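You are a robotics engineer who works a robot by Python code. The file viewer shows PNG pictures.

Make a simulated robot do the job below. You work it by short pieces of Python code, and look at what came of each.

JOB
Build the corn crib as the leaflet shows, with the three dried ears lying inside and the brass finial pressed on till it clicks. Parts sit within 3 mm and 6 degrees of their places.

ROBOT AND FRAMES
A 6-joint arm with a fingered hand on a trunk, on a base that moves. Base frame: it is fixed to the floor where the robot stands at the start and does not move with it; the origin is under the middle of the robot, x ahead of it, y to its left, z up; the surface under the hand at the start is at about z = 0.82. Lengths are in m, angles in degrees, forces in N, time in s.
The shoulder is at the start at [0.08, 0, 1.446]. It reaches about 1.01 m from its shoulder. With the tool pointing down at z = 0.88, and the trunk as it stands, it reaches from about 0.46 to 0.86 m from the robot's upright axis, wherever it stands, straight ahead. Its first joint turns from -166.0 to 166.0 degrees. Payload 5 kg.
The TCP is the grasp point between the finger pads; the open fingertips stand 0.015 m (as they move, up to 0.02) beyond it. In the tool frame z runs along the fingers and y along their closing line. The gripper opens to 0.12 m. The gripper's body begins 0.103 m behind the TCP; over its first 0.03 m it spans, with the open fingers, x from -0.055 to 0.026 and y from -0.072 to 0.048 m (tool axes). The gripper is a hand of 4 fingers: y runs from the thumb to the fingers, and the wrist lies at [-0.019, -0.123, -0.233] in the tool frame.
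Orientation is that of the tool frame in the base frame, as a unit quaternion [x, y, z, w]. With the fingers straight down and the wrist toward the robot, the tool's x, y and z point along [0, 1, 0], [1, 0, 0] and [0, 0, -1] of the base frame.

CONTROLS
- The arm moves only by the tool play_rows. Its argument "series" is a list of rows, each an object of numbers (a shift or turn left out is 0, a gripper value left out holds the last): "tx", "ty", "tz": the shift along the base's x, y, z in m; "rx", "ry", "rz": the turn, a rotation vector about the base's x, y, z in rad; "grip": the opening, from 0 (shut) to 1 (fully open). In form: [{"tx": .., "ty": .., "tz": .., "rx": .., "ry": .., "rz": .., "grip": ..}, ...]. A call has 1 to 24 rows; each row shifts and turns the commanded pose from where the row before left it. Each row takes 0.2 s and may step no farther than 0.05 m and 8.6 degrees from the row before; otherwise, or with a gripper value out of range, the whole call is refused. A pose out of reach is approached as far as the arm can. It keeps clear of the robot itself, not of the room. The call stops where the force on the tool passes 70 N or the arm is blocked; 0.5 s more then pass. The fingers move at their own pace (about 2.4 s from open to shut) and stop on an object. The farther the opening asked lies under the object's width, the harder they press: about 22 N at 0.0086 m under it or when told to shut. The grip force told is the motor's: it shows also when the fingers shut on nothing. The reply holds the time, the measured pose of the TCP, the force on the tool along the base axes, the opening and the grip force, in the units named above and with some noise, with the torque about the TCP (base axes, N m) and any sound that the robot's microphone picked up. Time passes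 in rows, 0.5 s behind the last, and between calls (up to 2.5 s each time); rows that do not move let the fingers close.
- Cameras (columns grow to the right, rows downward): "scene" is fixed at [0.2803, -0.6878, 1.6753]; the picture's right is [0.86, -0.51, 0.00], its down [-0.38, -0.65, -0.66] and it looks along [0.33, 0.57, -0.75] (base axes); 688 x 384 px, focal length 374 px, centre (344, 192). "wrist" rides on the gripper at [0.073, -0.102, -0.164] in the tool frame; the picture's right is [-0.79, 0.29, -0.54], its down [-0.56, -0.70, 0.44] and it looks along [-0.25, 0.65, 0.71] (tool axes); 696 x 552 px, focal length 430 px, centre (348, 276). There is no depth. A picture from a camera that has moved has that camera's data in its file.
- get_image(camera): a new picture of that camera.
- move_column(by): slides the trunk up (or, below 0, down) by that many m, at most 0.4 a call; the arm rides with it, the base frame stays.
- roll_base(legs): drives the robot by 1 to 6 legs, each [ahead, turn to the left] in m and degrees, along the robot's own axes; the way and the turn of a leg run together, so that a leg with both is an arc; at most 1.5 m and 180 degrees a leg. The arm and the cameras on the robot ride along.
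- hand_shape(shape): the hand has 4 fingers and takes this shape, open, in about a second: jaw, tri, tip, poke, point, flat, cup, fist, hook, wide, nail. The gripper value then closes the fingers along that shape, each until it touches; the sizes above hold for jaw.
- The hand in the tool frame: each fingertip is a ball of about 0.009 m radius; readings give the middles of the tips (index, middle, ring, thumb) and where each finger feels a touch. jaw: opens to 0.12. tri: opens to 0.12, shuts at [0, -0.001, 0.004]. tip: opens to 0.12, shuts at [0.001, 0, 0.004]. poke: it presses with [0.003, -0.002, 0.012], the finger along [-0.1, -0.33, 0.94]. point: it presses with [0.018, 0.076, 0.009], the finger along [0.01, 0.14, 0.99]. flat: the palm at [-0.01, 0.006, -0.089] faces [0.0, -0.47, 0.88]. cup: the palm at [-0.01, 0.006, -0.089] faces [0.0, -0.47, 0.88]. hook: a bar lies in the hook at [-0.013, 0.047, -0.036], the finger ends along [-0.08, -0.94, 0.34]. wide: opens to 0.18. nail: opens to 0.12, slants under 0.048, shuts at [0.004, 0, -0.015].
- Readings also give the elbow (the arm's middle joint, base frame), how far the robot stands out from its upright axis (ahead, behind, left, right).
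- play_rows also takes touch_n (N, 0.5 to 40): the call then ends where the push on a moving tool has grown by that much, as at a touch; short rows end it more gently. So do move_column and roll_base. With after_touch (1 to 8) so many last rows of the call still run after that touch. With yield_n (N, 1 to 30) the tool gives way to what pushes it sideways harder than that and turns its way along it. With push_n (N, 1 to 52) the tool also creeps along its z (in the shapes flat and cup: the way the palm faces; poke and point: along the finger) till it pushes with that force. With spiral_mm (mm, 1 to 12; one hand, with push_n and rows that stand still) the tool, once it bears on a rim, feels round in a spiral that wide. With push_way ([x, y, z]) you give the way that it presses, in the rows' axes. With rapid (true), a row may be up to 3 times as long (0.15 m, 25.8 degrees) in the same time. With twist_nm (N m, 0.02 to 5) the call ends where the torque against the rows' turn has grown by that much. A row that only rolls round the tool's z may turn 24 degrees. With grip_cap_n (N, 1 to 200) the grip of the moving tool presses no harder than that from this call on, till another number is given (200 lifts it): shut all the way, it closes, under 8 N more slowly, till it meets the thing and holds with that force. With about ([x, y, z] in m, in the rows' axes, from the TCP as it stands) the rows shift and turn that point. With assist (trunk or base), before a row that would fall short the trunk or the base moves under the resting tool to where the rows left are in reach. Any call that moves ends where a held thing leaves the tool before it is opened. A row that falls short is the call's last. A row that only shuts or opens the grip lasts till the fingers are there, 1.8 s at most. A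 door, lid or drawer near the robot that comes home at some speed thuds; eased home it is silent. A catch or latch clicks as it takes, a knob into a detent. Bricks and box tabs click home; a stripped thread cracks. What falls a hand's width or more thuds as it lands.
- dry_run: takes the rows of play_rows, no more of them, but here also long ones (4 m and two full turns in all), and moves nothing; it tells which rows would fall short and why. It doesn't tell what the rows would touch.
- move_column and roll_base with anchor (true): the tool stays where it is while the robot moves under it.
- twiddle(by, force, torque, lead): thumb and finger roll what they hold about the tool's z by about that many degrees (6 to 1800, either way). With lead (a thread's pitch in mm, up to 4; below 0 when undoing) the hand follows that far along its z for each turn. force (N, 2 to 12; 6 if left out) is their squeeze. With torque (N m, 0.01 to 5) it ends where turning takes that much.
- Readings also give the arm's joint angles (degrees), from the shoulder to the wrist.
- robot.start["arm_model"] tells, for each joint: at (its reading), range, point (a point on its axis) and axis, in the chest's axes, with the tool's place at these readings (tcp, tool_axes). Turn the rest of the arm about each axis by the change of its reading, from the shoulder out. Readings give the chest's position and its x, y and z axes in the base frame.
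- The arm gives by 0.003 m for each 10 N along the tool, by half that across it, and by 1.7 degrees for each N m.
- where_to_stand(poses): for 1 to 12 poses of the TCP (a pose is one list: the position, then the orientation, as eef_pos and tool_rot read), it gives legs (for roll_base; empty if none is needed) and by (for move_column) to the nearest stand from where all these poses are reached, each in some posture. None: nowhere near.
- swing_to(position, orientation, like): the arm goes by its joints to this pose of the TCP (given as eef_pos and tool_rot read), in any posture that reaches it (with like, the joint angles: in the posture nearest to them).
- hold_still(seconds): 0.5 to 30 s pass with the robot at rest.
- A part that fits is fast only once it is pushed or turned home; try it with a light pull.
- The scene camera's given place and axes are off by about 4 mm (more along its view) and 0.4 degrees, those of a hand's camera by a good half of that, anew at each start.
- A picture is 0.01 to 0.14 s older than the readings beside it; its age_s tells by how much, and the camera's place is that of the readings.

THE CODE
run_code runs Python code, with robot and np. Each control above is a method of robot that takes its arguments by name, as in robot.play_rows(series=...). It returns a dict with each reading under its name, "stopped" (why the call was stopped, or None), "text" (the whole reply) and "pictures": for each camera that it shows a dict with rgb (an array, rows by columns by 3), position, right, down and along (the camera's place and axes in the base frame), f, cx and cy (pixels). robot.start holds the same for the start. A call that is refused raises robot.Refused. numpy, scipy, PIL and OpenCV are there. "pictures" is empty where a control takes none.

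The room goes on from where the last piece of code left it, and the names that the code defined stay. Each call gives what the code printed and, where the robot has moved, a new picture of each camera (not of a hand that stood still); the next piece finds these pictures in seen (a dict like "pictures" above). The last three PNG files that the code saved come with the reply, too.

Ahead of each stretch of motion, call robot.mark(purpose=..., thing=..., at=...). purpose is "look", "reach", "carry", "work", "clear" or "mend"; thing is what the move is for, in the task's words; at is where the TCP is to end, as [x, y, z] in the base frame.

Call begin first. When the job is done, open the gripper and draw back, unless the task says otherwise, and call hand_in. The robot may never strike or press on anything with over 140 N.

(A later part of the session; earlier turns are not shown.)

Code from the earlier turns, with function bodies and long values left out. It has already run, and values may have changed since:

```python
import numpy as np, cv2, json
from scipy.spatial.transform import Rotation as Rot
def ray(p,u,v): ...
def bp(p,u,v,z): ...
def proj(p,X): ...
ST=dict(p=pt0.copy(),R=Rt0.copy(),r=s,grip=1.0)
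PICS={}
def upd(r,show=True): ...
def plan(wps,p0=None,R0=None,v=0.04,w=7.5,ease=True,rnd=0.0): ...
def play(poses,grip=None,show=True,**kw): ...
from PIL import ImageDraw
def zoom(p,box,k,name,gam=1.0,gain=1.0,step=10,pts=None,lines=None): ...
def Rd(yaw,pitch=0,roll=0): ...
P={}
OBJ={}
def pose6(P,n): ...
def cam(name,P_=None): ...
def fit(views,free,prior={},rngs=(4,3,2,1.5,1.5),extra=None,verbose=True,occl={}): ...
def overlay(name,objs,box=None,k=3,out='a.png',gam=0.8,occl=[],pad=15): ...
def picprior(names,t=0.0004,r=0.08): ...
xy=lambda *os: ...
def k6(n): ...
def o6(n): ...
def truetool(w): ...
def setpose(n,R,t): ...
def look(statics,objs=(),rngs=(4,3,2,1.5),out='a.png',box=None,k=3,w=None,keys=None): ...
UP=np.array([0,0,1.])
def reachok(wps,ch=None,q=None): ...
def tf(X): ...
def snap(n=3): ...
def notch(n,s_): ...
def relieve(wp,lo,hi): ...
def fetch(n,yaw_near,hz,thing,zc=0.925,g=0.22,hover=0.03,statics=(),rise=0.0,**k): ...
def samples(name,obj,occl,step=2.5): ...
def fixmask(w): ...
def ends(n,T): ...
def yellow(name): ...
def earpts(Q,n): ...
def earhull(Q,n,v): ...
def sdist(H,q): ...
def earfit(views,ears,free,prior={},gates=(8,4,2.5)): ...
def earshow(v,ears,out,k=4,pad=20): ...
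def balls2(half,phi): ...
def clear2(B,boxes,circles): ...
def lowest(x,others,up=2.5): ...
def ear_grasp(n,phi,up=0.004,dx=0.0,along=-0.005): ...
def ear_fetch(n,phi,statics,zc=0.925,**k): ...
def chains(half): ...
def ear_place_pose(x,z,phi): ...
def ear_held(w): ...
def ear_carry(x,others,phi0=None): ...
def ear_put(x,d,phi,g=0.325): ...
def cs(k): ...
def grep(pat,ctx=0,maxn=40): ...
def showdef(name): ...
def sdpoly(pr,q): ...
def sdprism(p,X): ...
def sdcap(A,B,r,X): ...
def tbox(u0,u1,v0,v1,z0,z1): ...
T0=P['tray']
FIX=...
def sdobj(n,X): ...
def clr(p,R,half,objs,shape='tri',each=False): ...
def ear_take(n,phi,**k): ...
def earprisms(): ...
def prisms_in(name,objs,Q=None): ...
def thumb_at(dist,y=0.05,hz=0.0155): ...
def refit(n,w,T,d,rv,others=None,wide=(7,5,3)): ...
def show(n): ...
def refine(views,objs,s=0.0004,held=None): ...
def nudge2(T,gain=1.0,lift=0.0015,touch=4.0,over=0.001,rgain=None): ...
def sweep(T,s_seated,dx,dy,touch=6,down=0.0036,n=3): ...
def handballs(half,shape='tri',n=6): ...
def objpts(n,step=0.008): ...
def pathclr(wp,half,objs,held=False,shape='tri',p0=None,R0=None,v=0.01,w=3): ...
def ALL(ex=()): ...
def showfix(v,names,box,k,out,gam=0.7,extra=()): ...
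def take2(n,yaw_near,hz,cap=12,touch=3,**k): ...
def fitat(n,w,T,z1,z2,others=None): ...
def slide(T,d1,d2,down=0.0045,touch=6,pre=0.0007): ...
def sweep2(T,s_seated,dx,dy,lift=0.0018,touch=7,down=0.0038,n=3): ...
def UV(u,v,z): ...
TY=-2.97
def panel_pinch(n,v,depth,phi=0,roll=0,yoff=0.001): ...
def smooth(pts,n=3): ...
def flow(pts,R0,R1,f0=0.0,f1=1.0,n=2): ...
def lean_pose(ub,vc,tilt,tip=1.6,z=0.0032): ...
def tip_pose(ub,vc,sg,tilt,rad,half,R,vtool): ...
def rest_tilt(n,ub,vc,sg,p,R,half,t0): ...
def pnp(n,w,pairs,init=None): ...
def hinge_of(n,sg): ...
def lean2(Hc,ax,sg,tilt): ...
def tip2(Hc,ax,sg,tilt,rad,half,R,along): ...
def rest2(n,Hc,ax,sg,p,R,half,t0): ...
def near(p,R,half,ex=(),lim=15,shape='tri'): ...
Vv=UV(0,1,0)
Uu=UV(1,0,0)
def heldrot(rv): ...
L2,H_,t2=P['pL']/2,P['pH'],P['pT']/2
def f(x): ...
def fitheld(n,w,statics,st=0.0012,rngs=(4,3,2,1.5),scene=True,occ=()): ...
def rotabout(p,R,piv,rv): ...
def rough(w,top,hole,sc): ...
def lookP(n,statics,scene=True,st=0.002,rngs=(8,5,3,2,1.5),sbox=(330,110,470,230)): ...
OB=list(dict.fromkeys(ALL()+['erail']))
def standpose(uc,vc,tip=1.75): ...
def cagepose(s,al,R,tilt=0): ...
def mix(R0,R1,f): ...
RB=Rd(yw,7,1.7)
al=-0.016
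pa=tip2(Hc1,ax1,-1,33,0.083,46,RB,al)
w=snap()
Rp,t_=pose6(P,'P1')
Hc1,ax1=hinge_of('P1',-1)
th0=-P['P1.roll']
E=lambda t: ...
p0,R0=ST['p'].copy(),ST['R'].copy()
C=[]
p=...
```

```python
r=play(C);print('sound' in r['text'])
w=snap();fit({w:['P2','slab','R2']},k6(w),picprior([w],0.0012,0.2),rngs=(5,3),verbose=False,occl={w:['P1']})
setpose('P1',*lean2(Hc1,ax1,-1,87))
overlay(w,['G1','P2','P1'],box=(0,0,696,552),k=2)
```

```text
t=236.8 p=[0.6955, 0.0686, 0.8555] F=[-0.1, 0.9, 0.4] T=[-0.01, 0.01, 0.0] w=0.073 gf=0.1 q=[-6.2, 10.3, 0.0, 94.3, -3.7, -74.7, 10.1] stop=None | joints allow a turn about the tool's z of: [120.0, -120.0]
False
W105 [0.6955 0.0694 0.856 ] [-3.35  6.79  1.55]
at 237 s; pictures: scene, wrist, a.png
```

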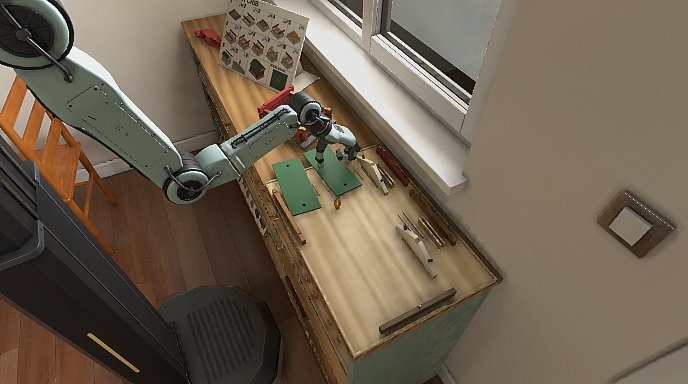

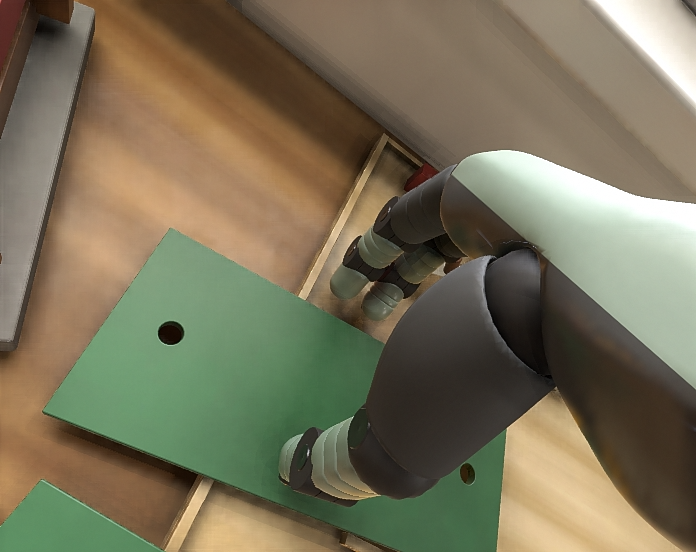

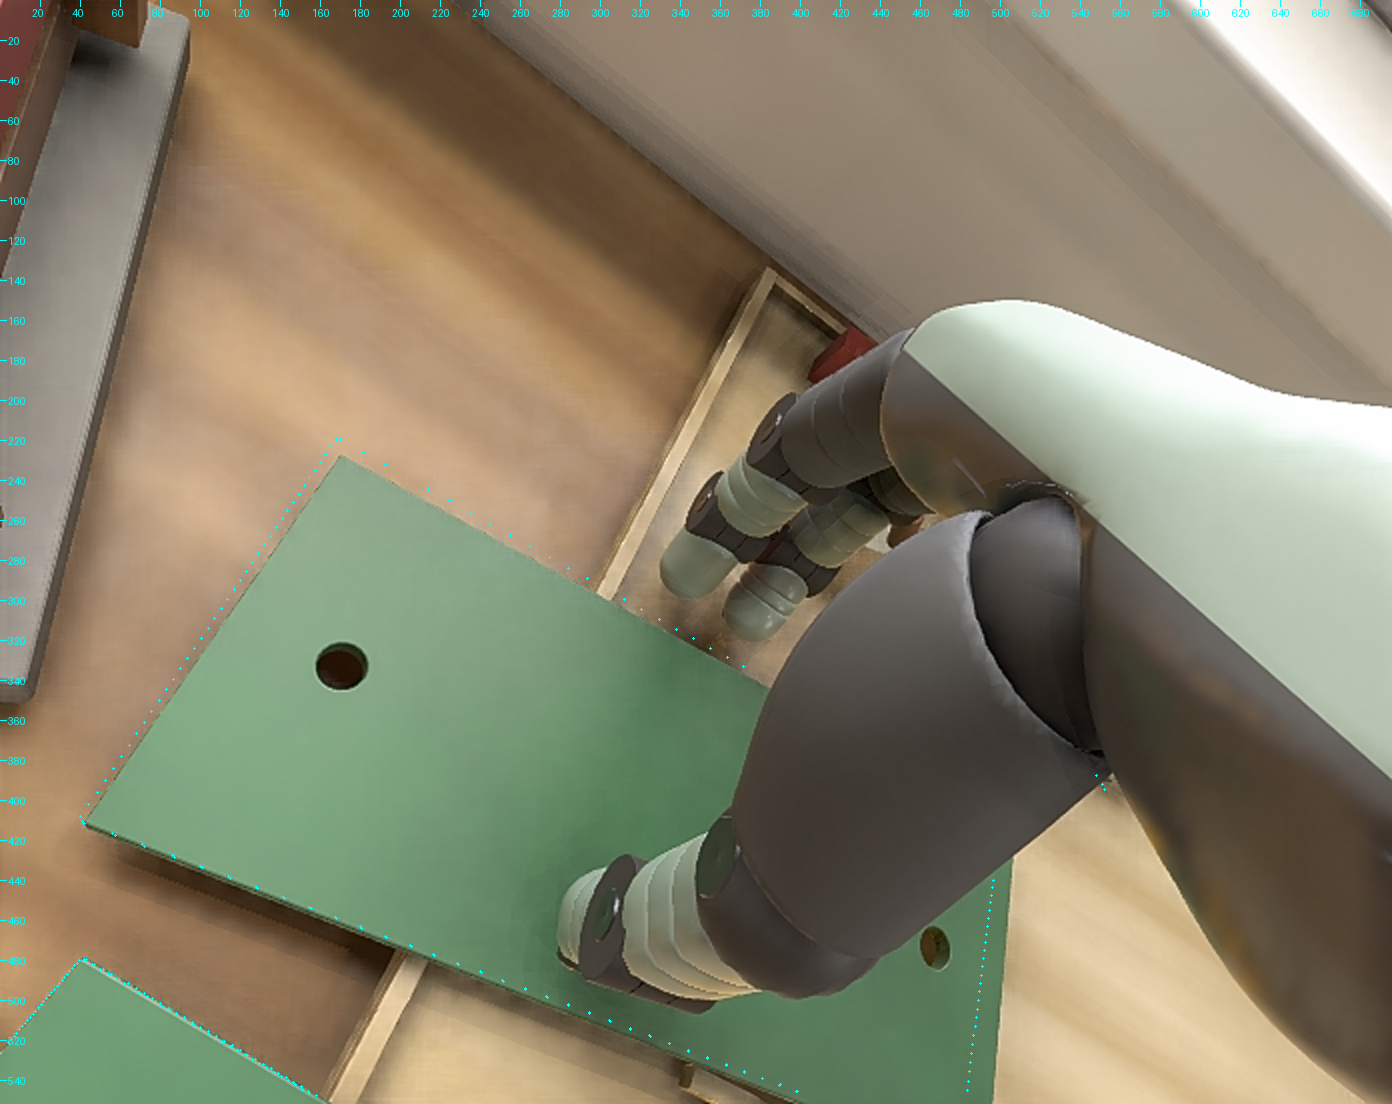

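```python
pnp('P1',w,[((-L2,-t2,0),(42.5,411.5)),((-L2,-t2,H_),(170.5,227.5)),((0.085,-t2,H_/2),(467.5,473.5)),((-0.085,-t2,H_/2),(171,333))])
fit({w:['P2','P1','slab']},k6(w)+o6('P1'),{**picprior([w],0.0012,0.2)},rngs=(5,3,2,1.5));ST['p'],ST['R']=truetool(w)
Rp,t_=pose6(P,'P1')
for X in((-L2,t2,0),(L2,t2,0),(-L2,t2,H_),(L2,t2,H_)): print(tf(t_+Rp@np.array(X)).round(4))
fit({'W99':['G1','R4'],'W100':['G1','R4'],'W101':['G1','R4'],'S99':['R4'],'S101':['R4'],'S104':['R4']},xy('R4'),rngs=(4,3,2,1.5),occl={v:['P1'] for v in ()})
print(tf(pose6(P,'R4')[1]));c=cam('W104')
for uv in((371,142),(373,149),(398,160)): print(tf(bp(c,*uv,T0+0.005)).round(4))
overlay('W100',['R4','G1'],box=(200,90,440,250),k=5)
print(np.array([tf(x) for x in objpts('R4')@pose6(P,'R4')[0].T+pose6(P,'R4')[1]]).min(0),np.array([tf(x) for x in objpts('R4')@pose6(P,'R4')[0].T+pose6(P,'R4')[1]]).max(0))
```

```text
pnp [  0.6326   0.057    0.8369 -88.5177  -0.8744 -89.8552] 0.22139444750337134
W105.tx=-0.94±0.48; W105.ty=0.22±0.60; W105.tz=0.36±0.37; W105.rx=0.12±0.11; W105.ry=-0.00±0.14; W105.rz=-0.08±0.09; P1.x=632.68±0.09; P1.y=57.12±0.13; P1.z=835.82±0.79; P1.yaw=-88.54±0.06; P1.pitch=-0.73±0.22; P1.roll=-89.67±0.36
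W105/P2:82,0.28  W105/P1:157,0.23  W105/slab:130,0.36
[0.6204 0.1993 0.8315]
[ 0.6374 -0.0197  0.8343]
[0.7114 0.2064 0.8321]
[ 0.7284 -0.0126  0.8349]
R4.x=849.54±0.11; R4.y=-29.87±0.10; R4.yaw=-93.15±0.13
W99/G1:165,0.21  W99/R4:128,0.19  W100/G1:167,0.20  W100/R4:119,0.13  W101/G1:169,0.24  W101/R4:119,0.16  S99/R4:51,0.23  S101/R4:51,0.23  S104/R4:50,0.22
[0.8499 0.0142 0.8283]
[0.8708 0.1355 0.8333]
[0.8653 0.1312 0.8333]
[0.8739 0.1075 0.8333]
[ 0.8438 -0.0737  0.8283] [0.8561 0.1021 0.8497]
at 237 s; pictures: a.png
```

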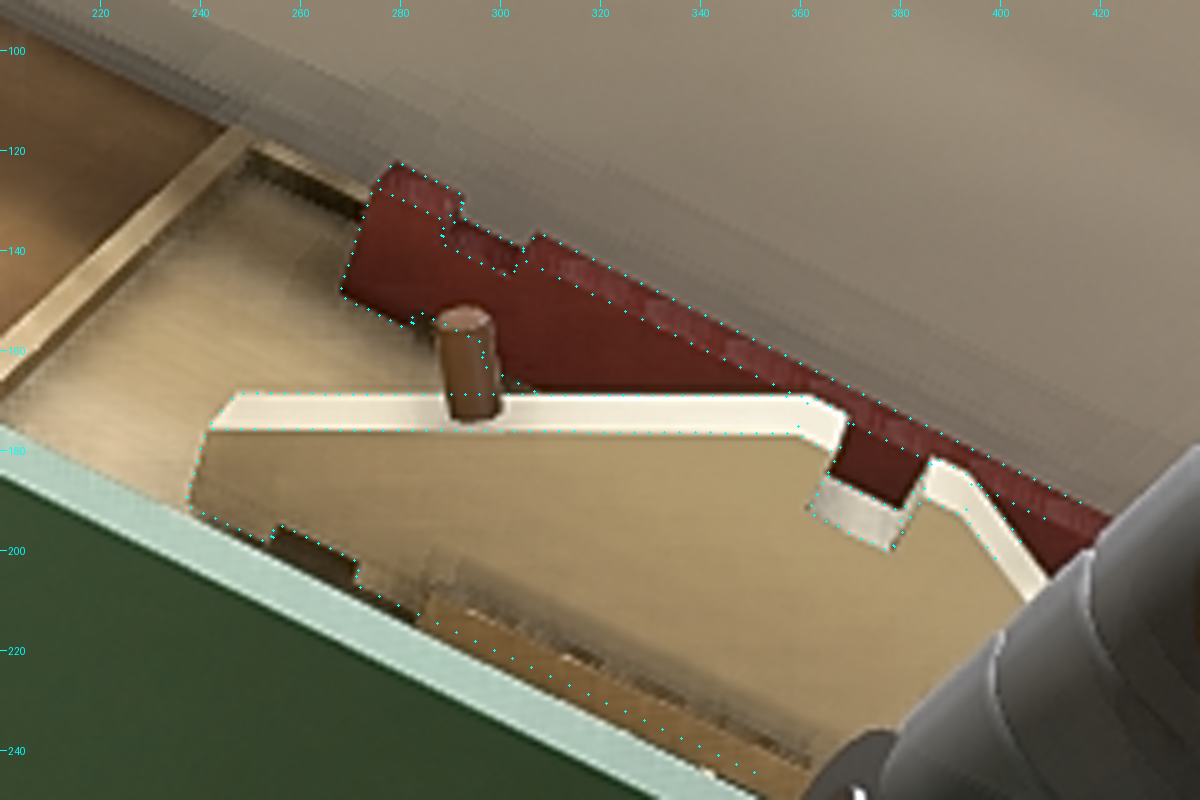

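```python
Rw=Rd(TY,3.5,0);p0=ST['p'].copy();tg=UV(0.715,0.052,0.905)
wp=flow([p0,p0+UP*0.048-Uu*0.002,tg],ST['R'],Rw,0.2,1)
o=pathclr(wp,46,OB)
robot.mark(purpose='reach',thing='red log under the sill',at=UV(0.77,0.045,0.832).tolist())
r=play(plan(wp,v=0.03));r=robot.hand_shape(shape='wide');upd(r,True)
w=snap();print(r['fingertips']);fit({w:['P1','G1','R4','slab']},k6(w),picprior([w],0.0012,0.2),rngs=(5,3,2),verbose=True)
ST['p'],ST['R']=truetool(w);zoom(PICS['S'+w[1:]],(290,90,430,210),7,'b.png')
```

```text
hand {'G1': (13.2, 1.0), 'P1': (11.1, 0.0), 'floor': (16.3, 0.0), 'table': (20.7, 0.0), 'rim': (15.2, 0.0), 'pegs': (16.4, 1.0)}
t=238.2 p=[0.7175, 0.0132, 0.9062] F=[-0.3, -1.0, -0.1] T=[0.03, 0.0, 0.03] w=0.073 gf=0.0 q=[0.2, 12.4, 0.0, 99.4, -1.5, -78.3, 2.8] stop=None | joints allow a turn about the tool's z of: [100.0, -130.0]
t=239.1 p=[0.7174, 0.0134, 0.9061] F=[0.1, -0.1, -0.5] T=[-0.03, 0.02, 0.03] w=0.1722 gf=0.1 q=[0.1, 12.3, 0.0, 99.4, -1.6, -78.2, 2.8] stop=None | 
W106 [0.7169 0.0144 0.9064] [-3.1   3.35  0.2 ]
[[0.0083, 0.0955, -0.017], [-0.0132, 0.0967, -0.0173], [-0.0358, 0.0904, -0.018], [-0.0008, -0.0992, -0.017]]
W106.tx=-0.15±0.55; W106.ty=0.64±0.41; W106.tz=0.94±0.13; W106.rx=0.10±0.08; W106.ry=-0.04±0.10; W106.rz=0.06±0.05
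W106/P1:102,0.31  W106/G1:136,0.23  W106/R4:128,0.26
at 239 s; pictures: scene, wrist, b.png
```

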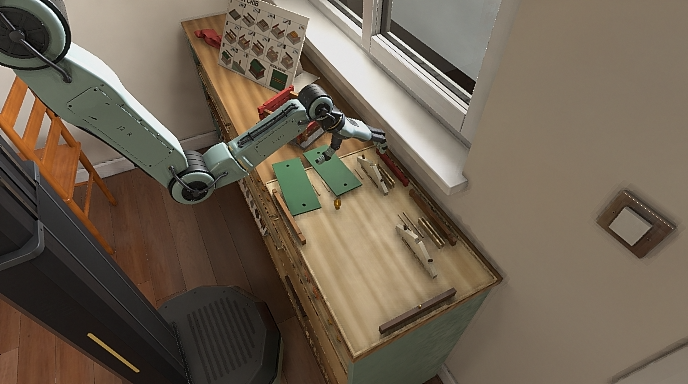

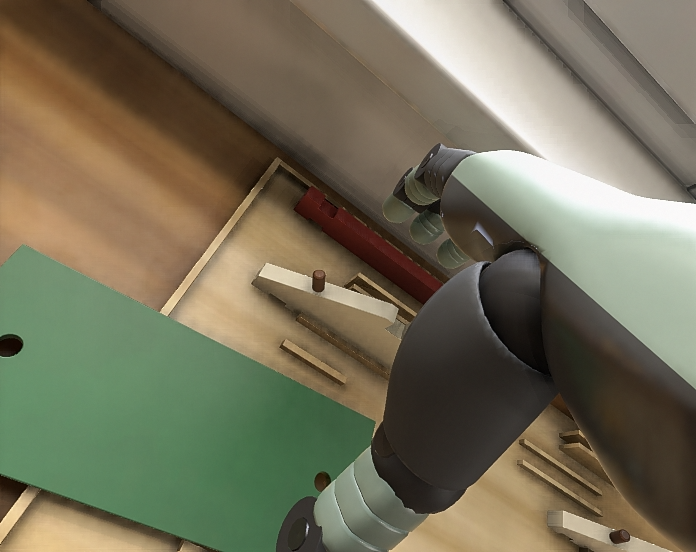

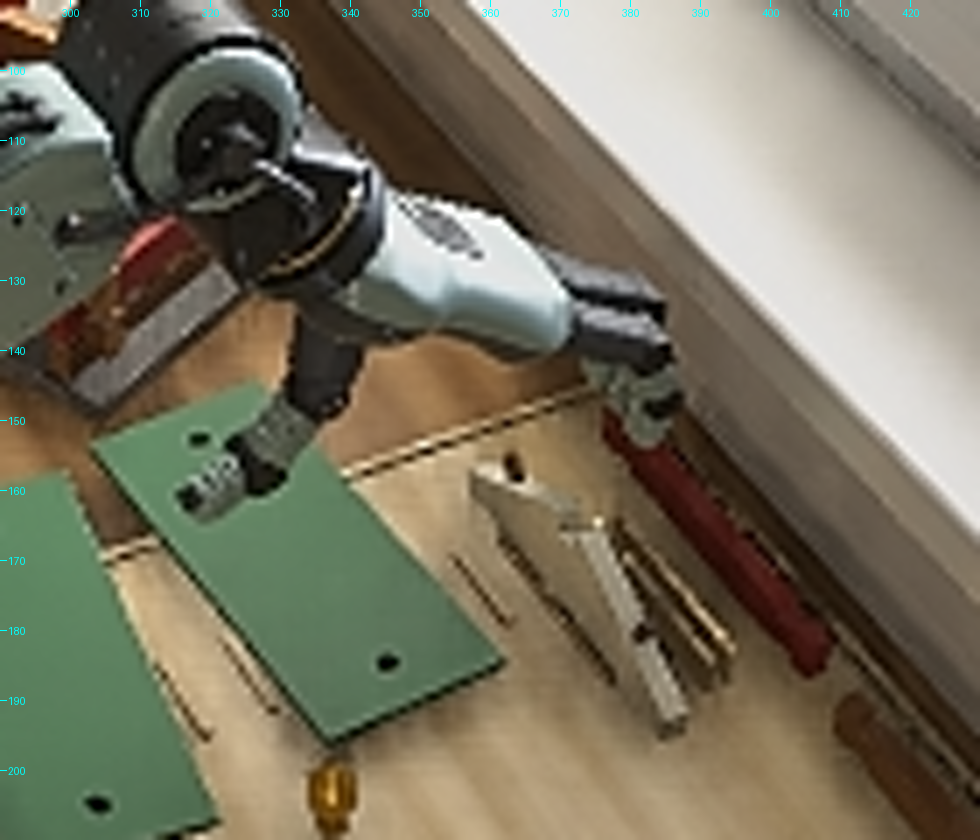

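```python
c=cam(w);p,R=truetool(w)
def onx(uv,x):
    o,d=ray(c,*uv);o=(o-p)@R;d=d@R;return (1000*(o+d*(x-o[0])/d[0])).round(1)
print('tip',onx((398,208),0.008),'DIP',onx((411,176),0.017),'PIP',onx((431,156),0.019),'thumbIP',onx((298,533),0.010))
_hb=handballs
def handballs(half,shape='tri',n=6):
    if shape!='wide': return _hb(half,shape,n)
    o=[]
    def ch(c):
        c=np.array(c,float);return np.concatenate([np.linspace(c[i],c[i+1],n+2*(i==2)) for i in range(len(c)-1)])
    for x,xm,dy in((8.3,11,0),(-13.2,-12,1.2),(-35.8,-34,-5.1)):
        o.append(ch([(x,95.5+dy,-16.5,9.3),(x,102+dy,-34,9.5),(x,92+dy,-62,10.5),(xm,36,-80,13)]))
    o.append(ch([(0,-99.2,-15,9.3),(1,-100,-40,10),(3,-78,-70,13.5),(0,-48,-86,27)]))
    for x in(-40,-25,-8,9): o.append(np.linspace((x,33,-96,18),(x,-45,-136,20),9))
    o.append(np.linspace((-19,-60,-150,36),(-19,-123,-233,42),5));o.append([(73,-102,-164,28)])
    return np.concatenate(o)/1000
FIX['frim']=[tbox(0.866,0.871,-0.5,0.135,0.8,T0+0.005)];OB=list(dict.fromkeys(ALL()+['erail']))
B=handballs(0,'wide',4);X=B[:,:3]@R.T+p;cs_=cam('S'+w[1:])
I=zoom(PICS['S'+w[1:]],(290,90,430,210),7,None);D=ImageDraw.Draw(I)
for x,r_ in zip(X[:-42],B[:-42,3]):
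    q=(proj(cs_,x[None])[0]-(290,90))*7;rr=7*374*r_/((x-cs_['position'])@cs_['along']);D.ellipse([q[0]-rr,q[1]-rr,q[0]+rr,q[1]+rr],outline=(0,255,255))
I.save('b.png')
Rw=Rd(TY+6.5,4,0)
def wpose(ut,vt,zt,R=None):
    R=Rw if R is None else R;return UV(ut,vt,zt)-R@np.array([-0.0137,0.093,-0.0175])
for a in((0.8695,0.028,0.864),(0.8695,0.028,0.8440),(0.8365,0.022,0.8425),(0.8365,-0.042,0.8425)):
    q=wpose(*a);print(tf(q).round(4),near(q,Rw,0,['R4'] if a[0]<0.85 else [],14,'wide'))
print(tf(np.array(r['fingertips'])@Rw.T+wpose(0.8695,0.028,0.844)))
```

```text
tip [  8.   96.5 -18.6] DIP [ 17.   95.5 -41.1] PIP [ 19.   89.9 -60.5] thumbIP [ 10.  -78.7 -35.2]
[0.7746 0.031  0.853 ] {'R4': 9.5, 'sill': 13.0}
[0.7746 0.031  0.833 ] {'R4': 4.2, 'P1': 5.7, 'floor': 5.1, 'table': 9.4, 'rim': 0.4, 'frim': 0.2, 'erail': 13.8}
[0.7416 0.025  0.8315] {'G1': 13.4, 'P1': 4.4, 'floor': 3.6, 'table': 7.9, 'hold1': 11.6, 'erail': 12.9}
[ 0.7416 -0.039   0.8315] {'floor': 3.6, 'table': 7.9, 'hold1': 11.6, 'finial': 0.5}
[[0.8695 0.0501 0.8433]
 [0.8731 0.0289 0.8435]
 [0.8695 0.0058 0.8447]
 [0.6775 0.0191 0.8569]]
at 239 s; pictures: b.png
```

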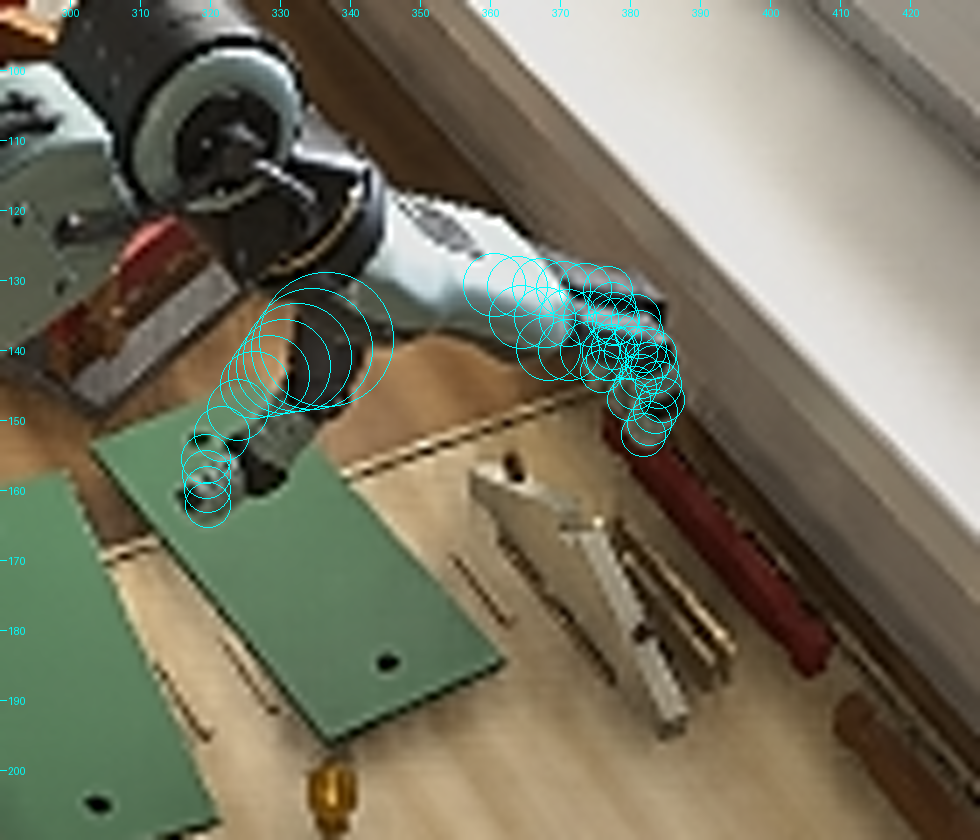

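```python
def handballs(half,shape='tri',n=6):
    if shape!='wide': return _hb(half,shape,n)
    o=[]
    def ch(c):
        c=np.array(c,float);return np.concatenate([np.linspace(c[i],c[i+1],n+2*(i==2)) for i in range(len(c)-1)])
    for x,xm,dy in((8.3,11,0),(-13.2,-12,1.2),(-35.8,-34,-5.1)):
        o.append(ch([(x,95.5+dy,-16.5,9.3),(x,100+dy,-37,10.5),(x,90+dy,-61,11),(xm,36,-80,13)]))
    o.append(ch([(0,-101,-17,10.5),(1,-79,-35,11),(3,-58,-60,14),(0,-38,-82,27)]))
    for x in(-40,-25,-8,9): o.append(np.linspace((x,33,-96,18),(x,-45,-136,20),9))
    o.append(np.linspace((-19,-60,-150,36),(-19,-123,-233,42),5));o.append([(73,-102,-164,28)])
    return np.concatenate(o)/1000
Rw=Rd(TY+7,10,0)
print(tf(np.array(r['fingertips'])@Rw.T+wpose(0.8695,0.028,0.844)))
for a in((0.8695,0.028,0.864),(0.8695,0.028,0.8452),(0.8365,0.022,0.8415),(0.8365,-0.042,0.8415)):
    q=wpose(*a);print(tf(q).round(4),near(q,Rw,0,['R4'] if a[0]<0.85 else [],14,'wide'))
e1=wpose(0.870,0.029,0.8625)
wp=flow([ST['p'],wpose(0.825,0.03,0.882),wpose(0.866,0.029,0.870),e1],ST['R'],Rw,0,0.6)
o=pathclr(wp,0,OB,shape='wide');reachok(wp+[(wpose(0.8695,0.028,0.845),Rw),(wpose(0.8365,-0.042,0.8415),Rw)])
if min(v[0] for v in o.values())>3.5:
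    r=play(plan(wp,v=0.016))
    w=look(['G1','P1'],['R4'],box=(0,0,696,552),k=2);print(tf(np.array(r['fingertips'])@ST['R'].T+ST['p']))
```

```text
[[0.8692 0.0501 0.8431]
 [0.873  0.0289 0.8432]
 [0.8697 0.0058 0.8449]
 [0.68   0.0177 0.8769]]
[0.7739 0.0301 0.8629] {'R4': 9.1, 'sill': 3.4}
[0.7739 0.0301 0.8441] {'R4': 3.8, 'floor': 5.9, 'table': 10.3, 'rim': 1.3, 'sill': 10.7, 'frim': 1.1}
[0.7409 0.0241 0.8404] {'floor': 2.2, 'table': 6.6, 'hold1': 11.7}
[ 0.7409 -0.0399  0.8404] {'floor': 2.2, 'table': 6.6, 'hold1': 11.3, 'finial': 0.4}
hand {'R4': (8.5, 1.0), 'floor': (23.2, 1.0), 'rim': (18.6, 1.0), 'sill': (3.0, 1.0), 'wall': (18.2, 1.0), 'frim': (18.3, 1.0)}
ik err 0.0 qmin [  2.  15.  73.   1. -78. -16.] qmax [ 11.  25.  94.   7. -70.  -1.] end [ 11.  20.  79.   7. -73. -16.]
at 239 s; pictures: none, as the robot has not moved
```

```python
Rw=Rd(TY+7,6,0);e1=wpose(0.8695,0.029,0.8625)
wp=flow([ST['p'],wpose(0.825,0.03,0.880),wpose(0.865,0.029,0.869),e1],ST['R'],Rw,0,0.6)
o=pathclr(wp,0,OB,shape='wide');print(near(wpose(0.8695,0.029,0.845),Rw,0,[],14,'wide'))
if min(v[0] for v in o.values())>5:
    r=play(plan(wp,v=0.016))
    w=look(['G1','P1'],['R4'],box=(0,0,696,552),k=2);print(tf(np.array(r['fingertips'])@ST['R'].T+ST['p']))
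```

```text
hand {'R4': (8.3, 1.0), 'floor': (23.5, 1.0), 'rim': (18.8, 1.0), 'sill': (9.9, 1.0), 'wall': (19.9, 1.0), 'frim': (18.6, 1.0)}
{'R4': 3.9, 'floor': 6.0, 'table': 10.3, 'rim': 1.3, 'frim': 1.1}
t=241.0 p=[0.775, -0.0101, 0.8555] F=[0.4, 0.8, -0.2] T=[-0.01, 0.0, -0.02] w=0.1792 gf=0.1 q=[3.8, 21.7, 0.0, 78.0, 4.0, -69.2, -8.2] stop=None | joints allow a turn about the tool's z of: [100.0, -70.0]
W107 [ 0.7745 -0.0089  0.8557] [ 3.87  6.24 -0.36]
W107.tx=-1.09±0.45; W107.ty=-0.05±0.37; W107.tz=1.25±0.29; W107.rx=0.07±0.10; W107.ry=-0.10±0.12; W107.rz=0.03±0.07; R4.x=849.25±0.29; R4.y=-29.72±0.19; R4.yaw=-92.83±0.22
W107/G1:117,0.15  W107/P1:34,0.24  W107/R4:131,0.30
[[0.8735 0.053  0.8626]
 [0.8753 0.0297 0.8623]
 [0.8795 0.0091 0.8666]
 [0.6776 0.021  0.8836]]
at 241 s; pictures: scene, wrist, a.png
```

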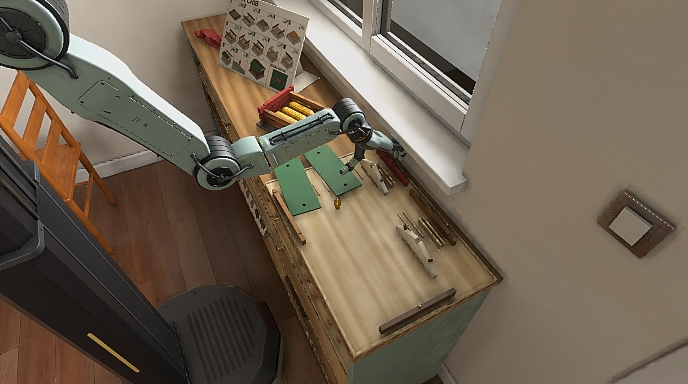

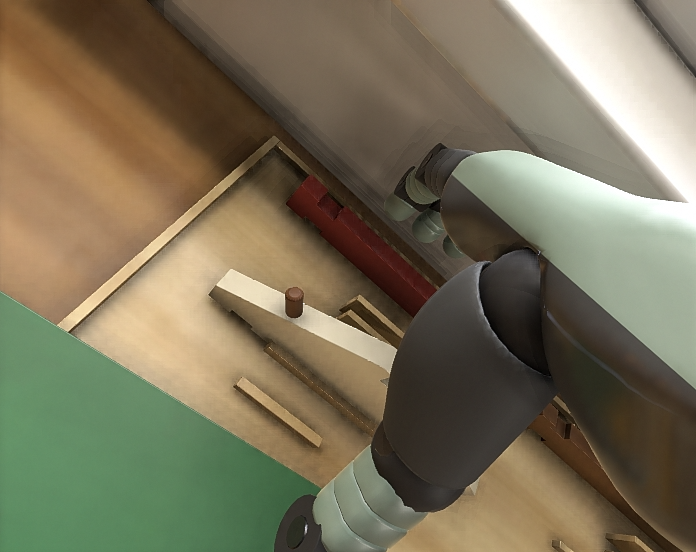

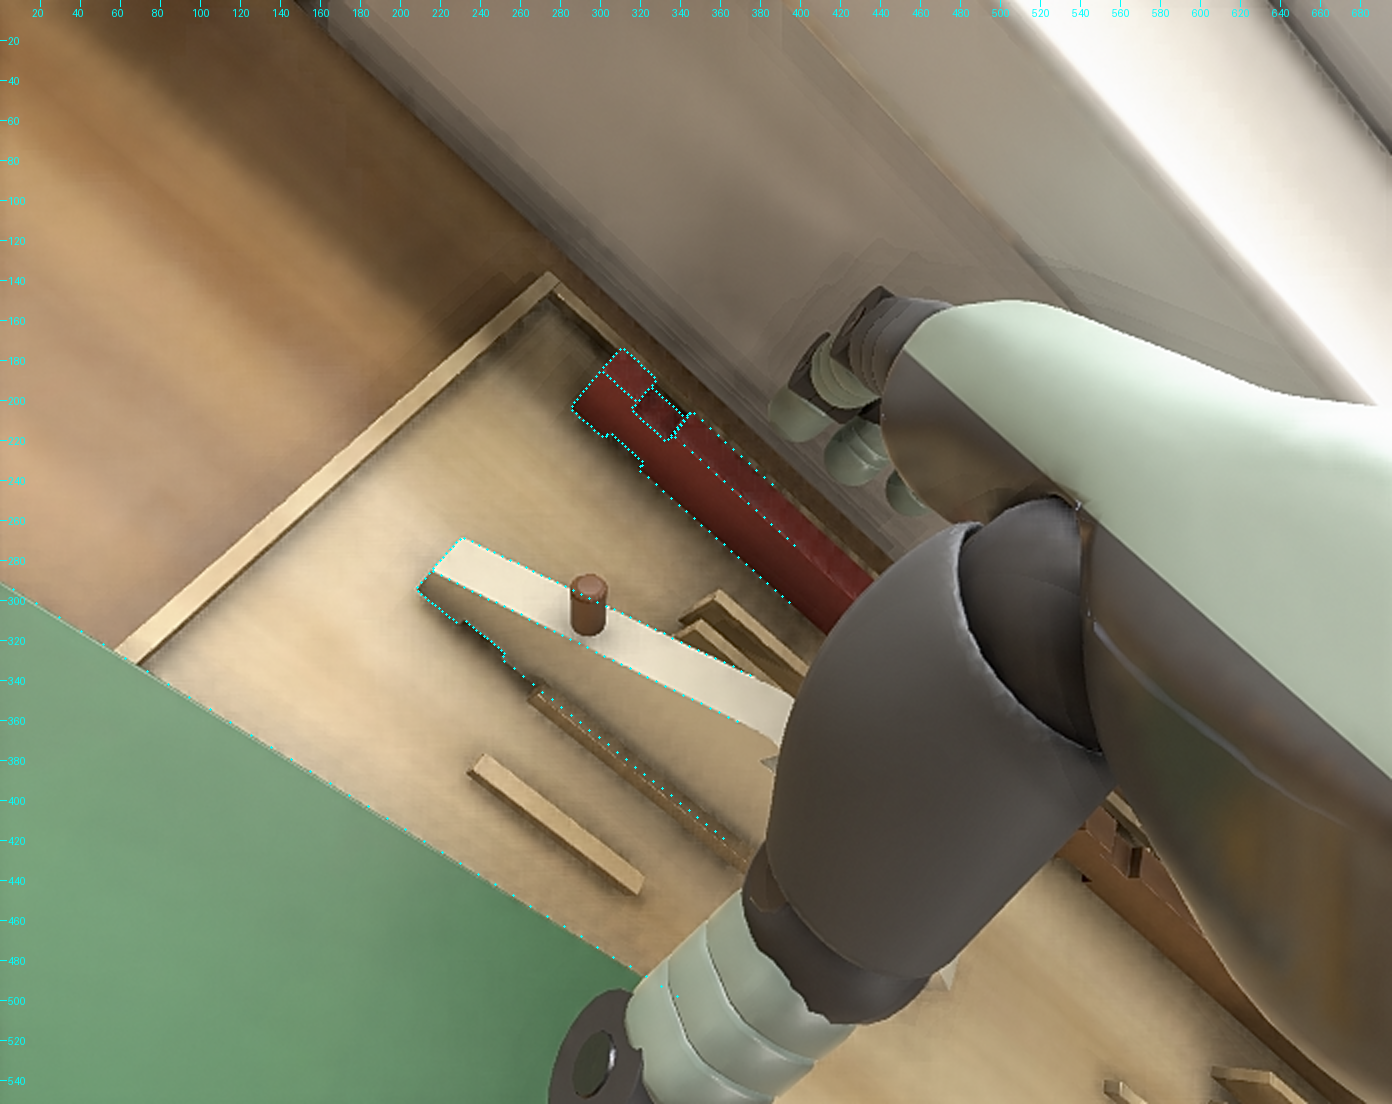

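```python
tips=np.array(r['fingertips']);print(tips);tm=tips[:3].mean(0)
def wpose(ut,vt,zt,R=None):
    R=Rw if R is None else R;return UV(ut,vt,zt)-R@tm
Rw=Rd(TY+0.3,6.5,1.0);Rw2=Rd(TY+0.3,11,1.0)
print(tf(tips@Rw.T+wpose(0.8705,0.029,0.8462)))
C=[(wpose(0.872,0.029,0.858,mix(ST['R'],Rw,0.6)),mix(ST['R'],Rw,0.6)),(wpose(0.8705,0.029,0.851),Rw),(wpose(0.8695,0.029,0.8465),Rw),(wpose(0.866,0.029,0.8455),Rw)]
for k,(u_,v_,z_) in enumerate([(0.861,0.0285,0.845),(0.856,0.028,0.844),(0.851,0.027,0.843),(0.846,0.026,0.8425),(0.841,0.025,0.8425),(0.838,0.024,0.8425),(0.8355,0.023,0.8425),(0.834,0.022,0.8425)]):
    R=mix(Rw,Rw2,min(1,(k+1)/6));C.append((wpose(u_,v_,z_,R),R))
print([near(p,R,0,['R4'],8,'wide') for p,R in C]);print(tf(tips@Rw2.T+C[-1][0]))
robot.mark(purpose='work',thing='red log (drawn out from under the sill)',at=wpose(0.836,-0.042,0.8425,Rw2).tolist())
r=play(C,touch_n=2.5)
w=snap();fit({w:['G1','P1']},k6(w),picprior([w],0.0012,0.2),rngs=(5,3,2),verbose=False);ST['p'],ST['R']=truetool(w)
q=UV(0.8214,0.009,0);P['R4.x'],P['R4.y']=q[:2]
overlay(w,['G1','R4'],box=(150,60,550,400),k=3.5);print(tf(np.array(r['fingertips'])@ST['R'].T+ST['p']))
```

```text
[[ 0.0086  0.0995 -0.0195]
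 [-0.0148  0.0985 -0.019 ]
 [-0.0358  0.0997 -0.0234]
 [ 0.0003 -0.0999 -0.0188]]
[[0.8706 0.0516 0.8454]
 [0.8696 0.0282 0.8446]
 [0.8713 0.0072 0.8485]
 [0.6724 0.0423 0.8672]]
[{}, {'rim': 5.0, 'frim': 4.6}, {'floor': 5.1, 'rim': 0.7, 'frim': 0.1}, {'floor': 4.1, 'rim': 1.3, 'frim': -0.4}, {'floor': 3.6, 'table': 7.9, 'rim': 4.5, 'frim': 2.0}, {'floor': 2.6, 'table': 7.0, 'frim': 5.5}, {'floor': 1.7, 'table': 6.0}, {'floor': 1.2, 'table': 5.6}, {'floor': 1.3, 'table': 5.6, 'hold1': 6.8}, {'floor': 1.3, 'table': 5.6, 'hold1': 3.8}, {'floor': 1.3, 'table': 5.6, 'hold1': 1.3}, {'floor': 1.3, 'table': 5.6, 'hold1': -0.2}]
[[0.834  0.0446 0.8417]
 [0.833  0.0212 0.841 ]
 [0.835  0.0002 0.8448]
 [0.6382 0.0353 0.8789]]
t=243.9 p=[0.7463, -0.0005, 0.8404] F=[2.3, -0.1, 0.6] T=[-0.02, -0.18, 0.01] w=0.1795 gf=0.1 q=[2.2, 18.7, 0.0, 80.8, 0.5, -72.0, 0.8] stop=stopped in row 10: the force on the tool changed by as much as was asked; the commanded pose now lies on the row's line, as far along as the tool got | touch: [[0.009, 0.0929, -0.0149], [-0.0143, 0.0933, -0.0148], -, -] ; joints allow a turn about the tool's z of: [90.0, -80.0] ; stopped in row 10: the force on the tool changed by as much as was asked; the commanded pose now lies on the row's line, as far along as the tool got
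W108 [0.7457 0.0005 0.841 ] [-2.76  9.47  0.89]
[[0.8449 0.0477 0.8423]
 [0.8468 0.0249 0.8409]
 [0.8473 0.004  0.8452]
 [0.6495 0.039  0.874 ]]
at 244 s; pictures: scene, wrist, a.png
```

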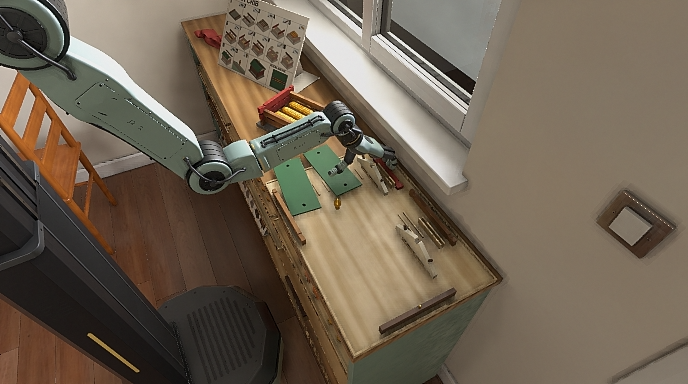

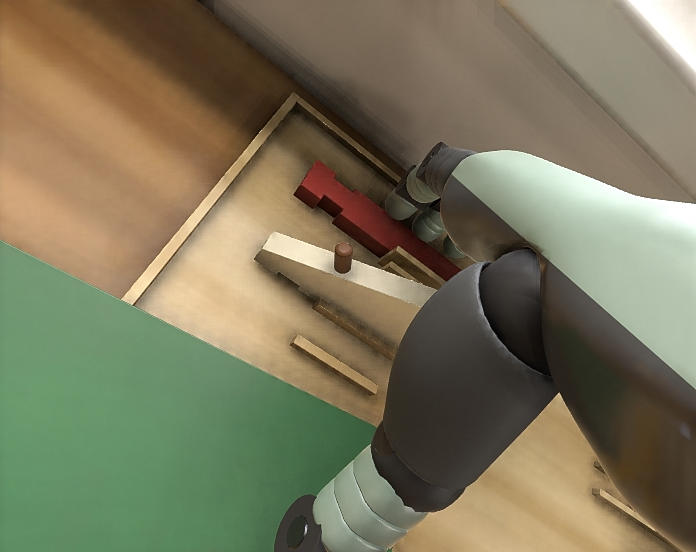

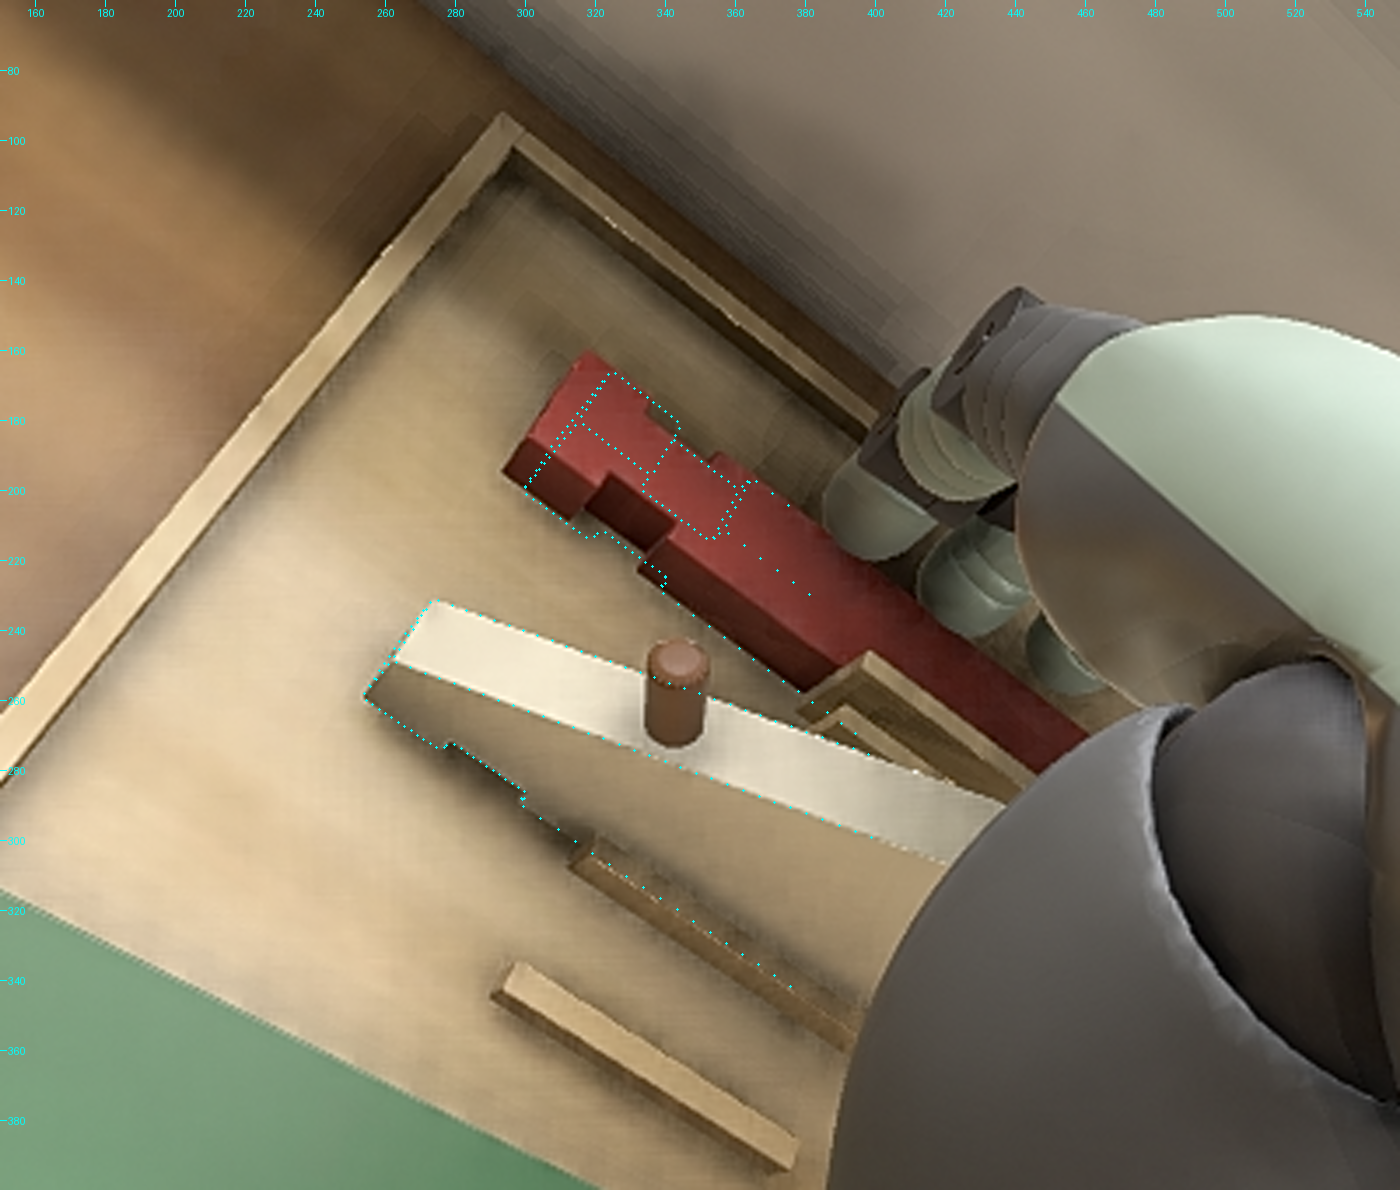

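```python
q=UV(0.8155+0.0214,0.0135,T0+0.0059)
R4o=Rot.from_euler('Z',TY-90,degrees=True).as_matrix();Rfl=Rot.from_rotvec(Vv*np.radians(-90)).as_matrix()@R4o;print(Rfl[:,2])
setpose('R4',Rfl,q)
fit({w:['G1','P1','R4'],'S'+w[1:]:['R4']},k6(w)+o6('R4'),{**picprior([w],0.0012,0.2),'R4.z':(T0+0.0059,0.0002),'R4.pitch':(0,0.1),'R4.roll':(P['R4.roll'],0.5)},rngs=(4,3,2,1.5));ST['p'],ST['R']=truetool(w)
print(tf(pose6(P,'R4')[1]));overlay(w,['R4'],box=(280,145,420,260),k=9)
zoom(PICS[w],(280,145,420,260),9,'b.png',gam=0.6)
print(tf(np.array(r['fingertips'])@ST['R'].T+ST['p']),tf(np.array(r['touch'][:2])@ST['R'].T+ST['p']))
print(OBJ['R4'](P)[0][0].round(4).tolist())
```

```text
[-0.9987  0.0518  0.    ]
W108.tx=-0.89±0.59; W108.ty=0.52±0.45; W108.tz=1.17±0.35; W108.rx=0.09±0.13; W108.ry=-0.08±0.16; W108.rz=-0.04±0.07; R4.x=836.81±0.30; R4.y=-29.79±0.16; R4.z=834.16±0.19; R4.yaw=-92.84±0.21; R4.pitch=-0.02±0.10; R4.roll=90.17±0.39
W108/G1:124,0.20  W108/P1:31,0.25  W108/R4:130,0.24  S108/R4:51,0.14
[0.8372 0.0136 0.8342]
[[0.8447 0.0477 0.8427]
 [0.8466 0.025  0.8413]
 [0.8471 0.004  0.8456]
 [0.6493 0.039  0.8744]] [[0.8389 0.0489 0.8391]
 [0.8393 0.0256 0.8385]]
[[0.0879, 0.0214], [0.0748, 0.0214], [0.0748, 0.0174], [0.0613, 0.0174], [0.0613, 0.0214], [-0.0613, 0.0214], [-0.0613, 0.0174], [-0.0748, 0.0174], [-0.0748, 0.0214], [-0.0879, 0.0214], [-0.0879, 0.0], [-0.0748, 0.0], [-0.0748, 0.0039], [-0.0613, 0.0039], [-0.0613, 0.0], [0.0613, 0.0], [0.0613, 0.0039], [0.0748, 0.0039], [0.0748, 0.0], [0.0879, 0.0]]
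at 244 s; pictures: a.png, b.png
```

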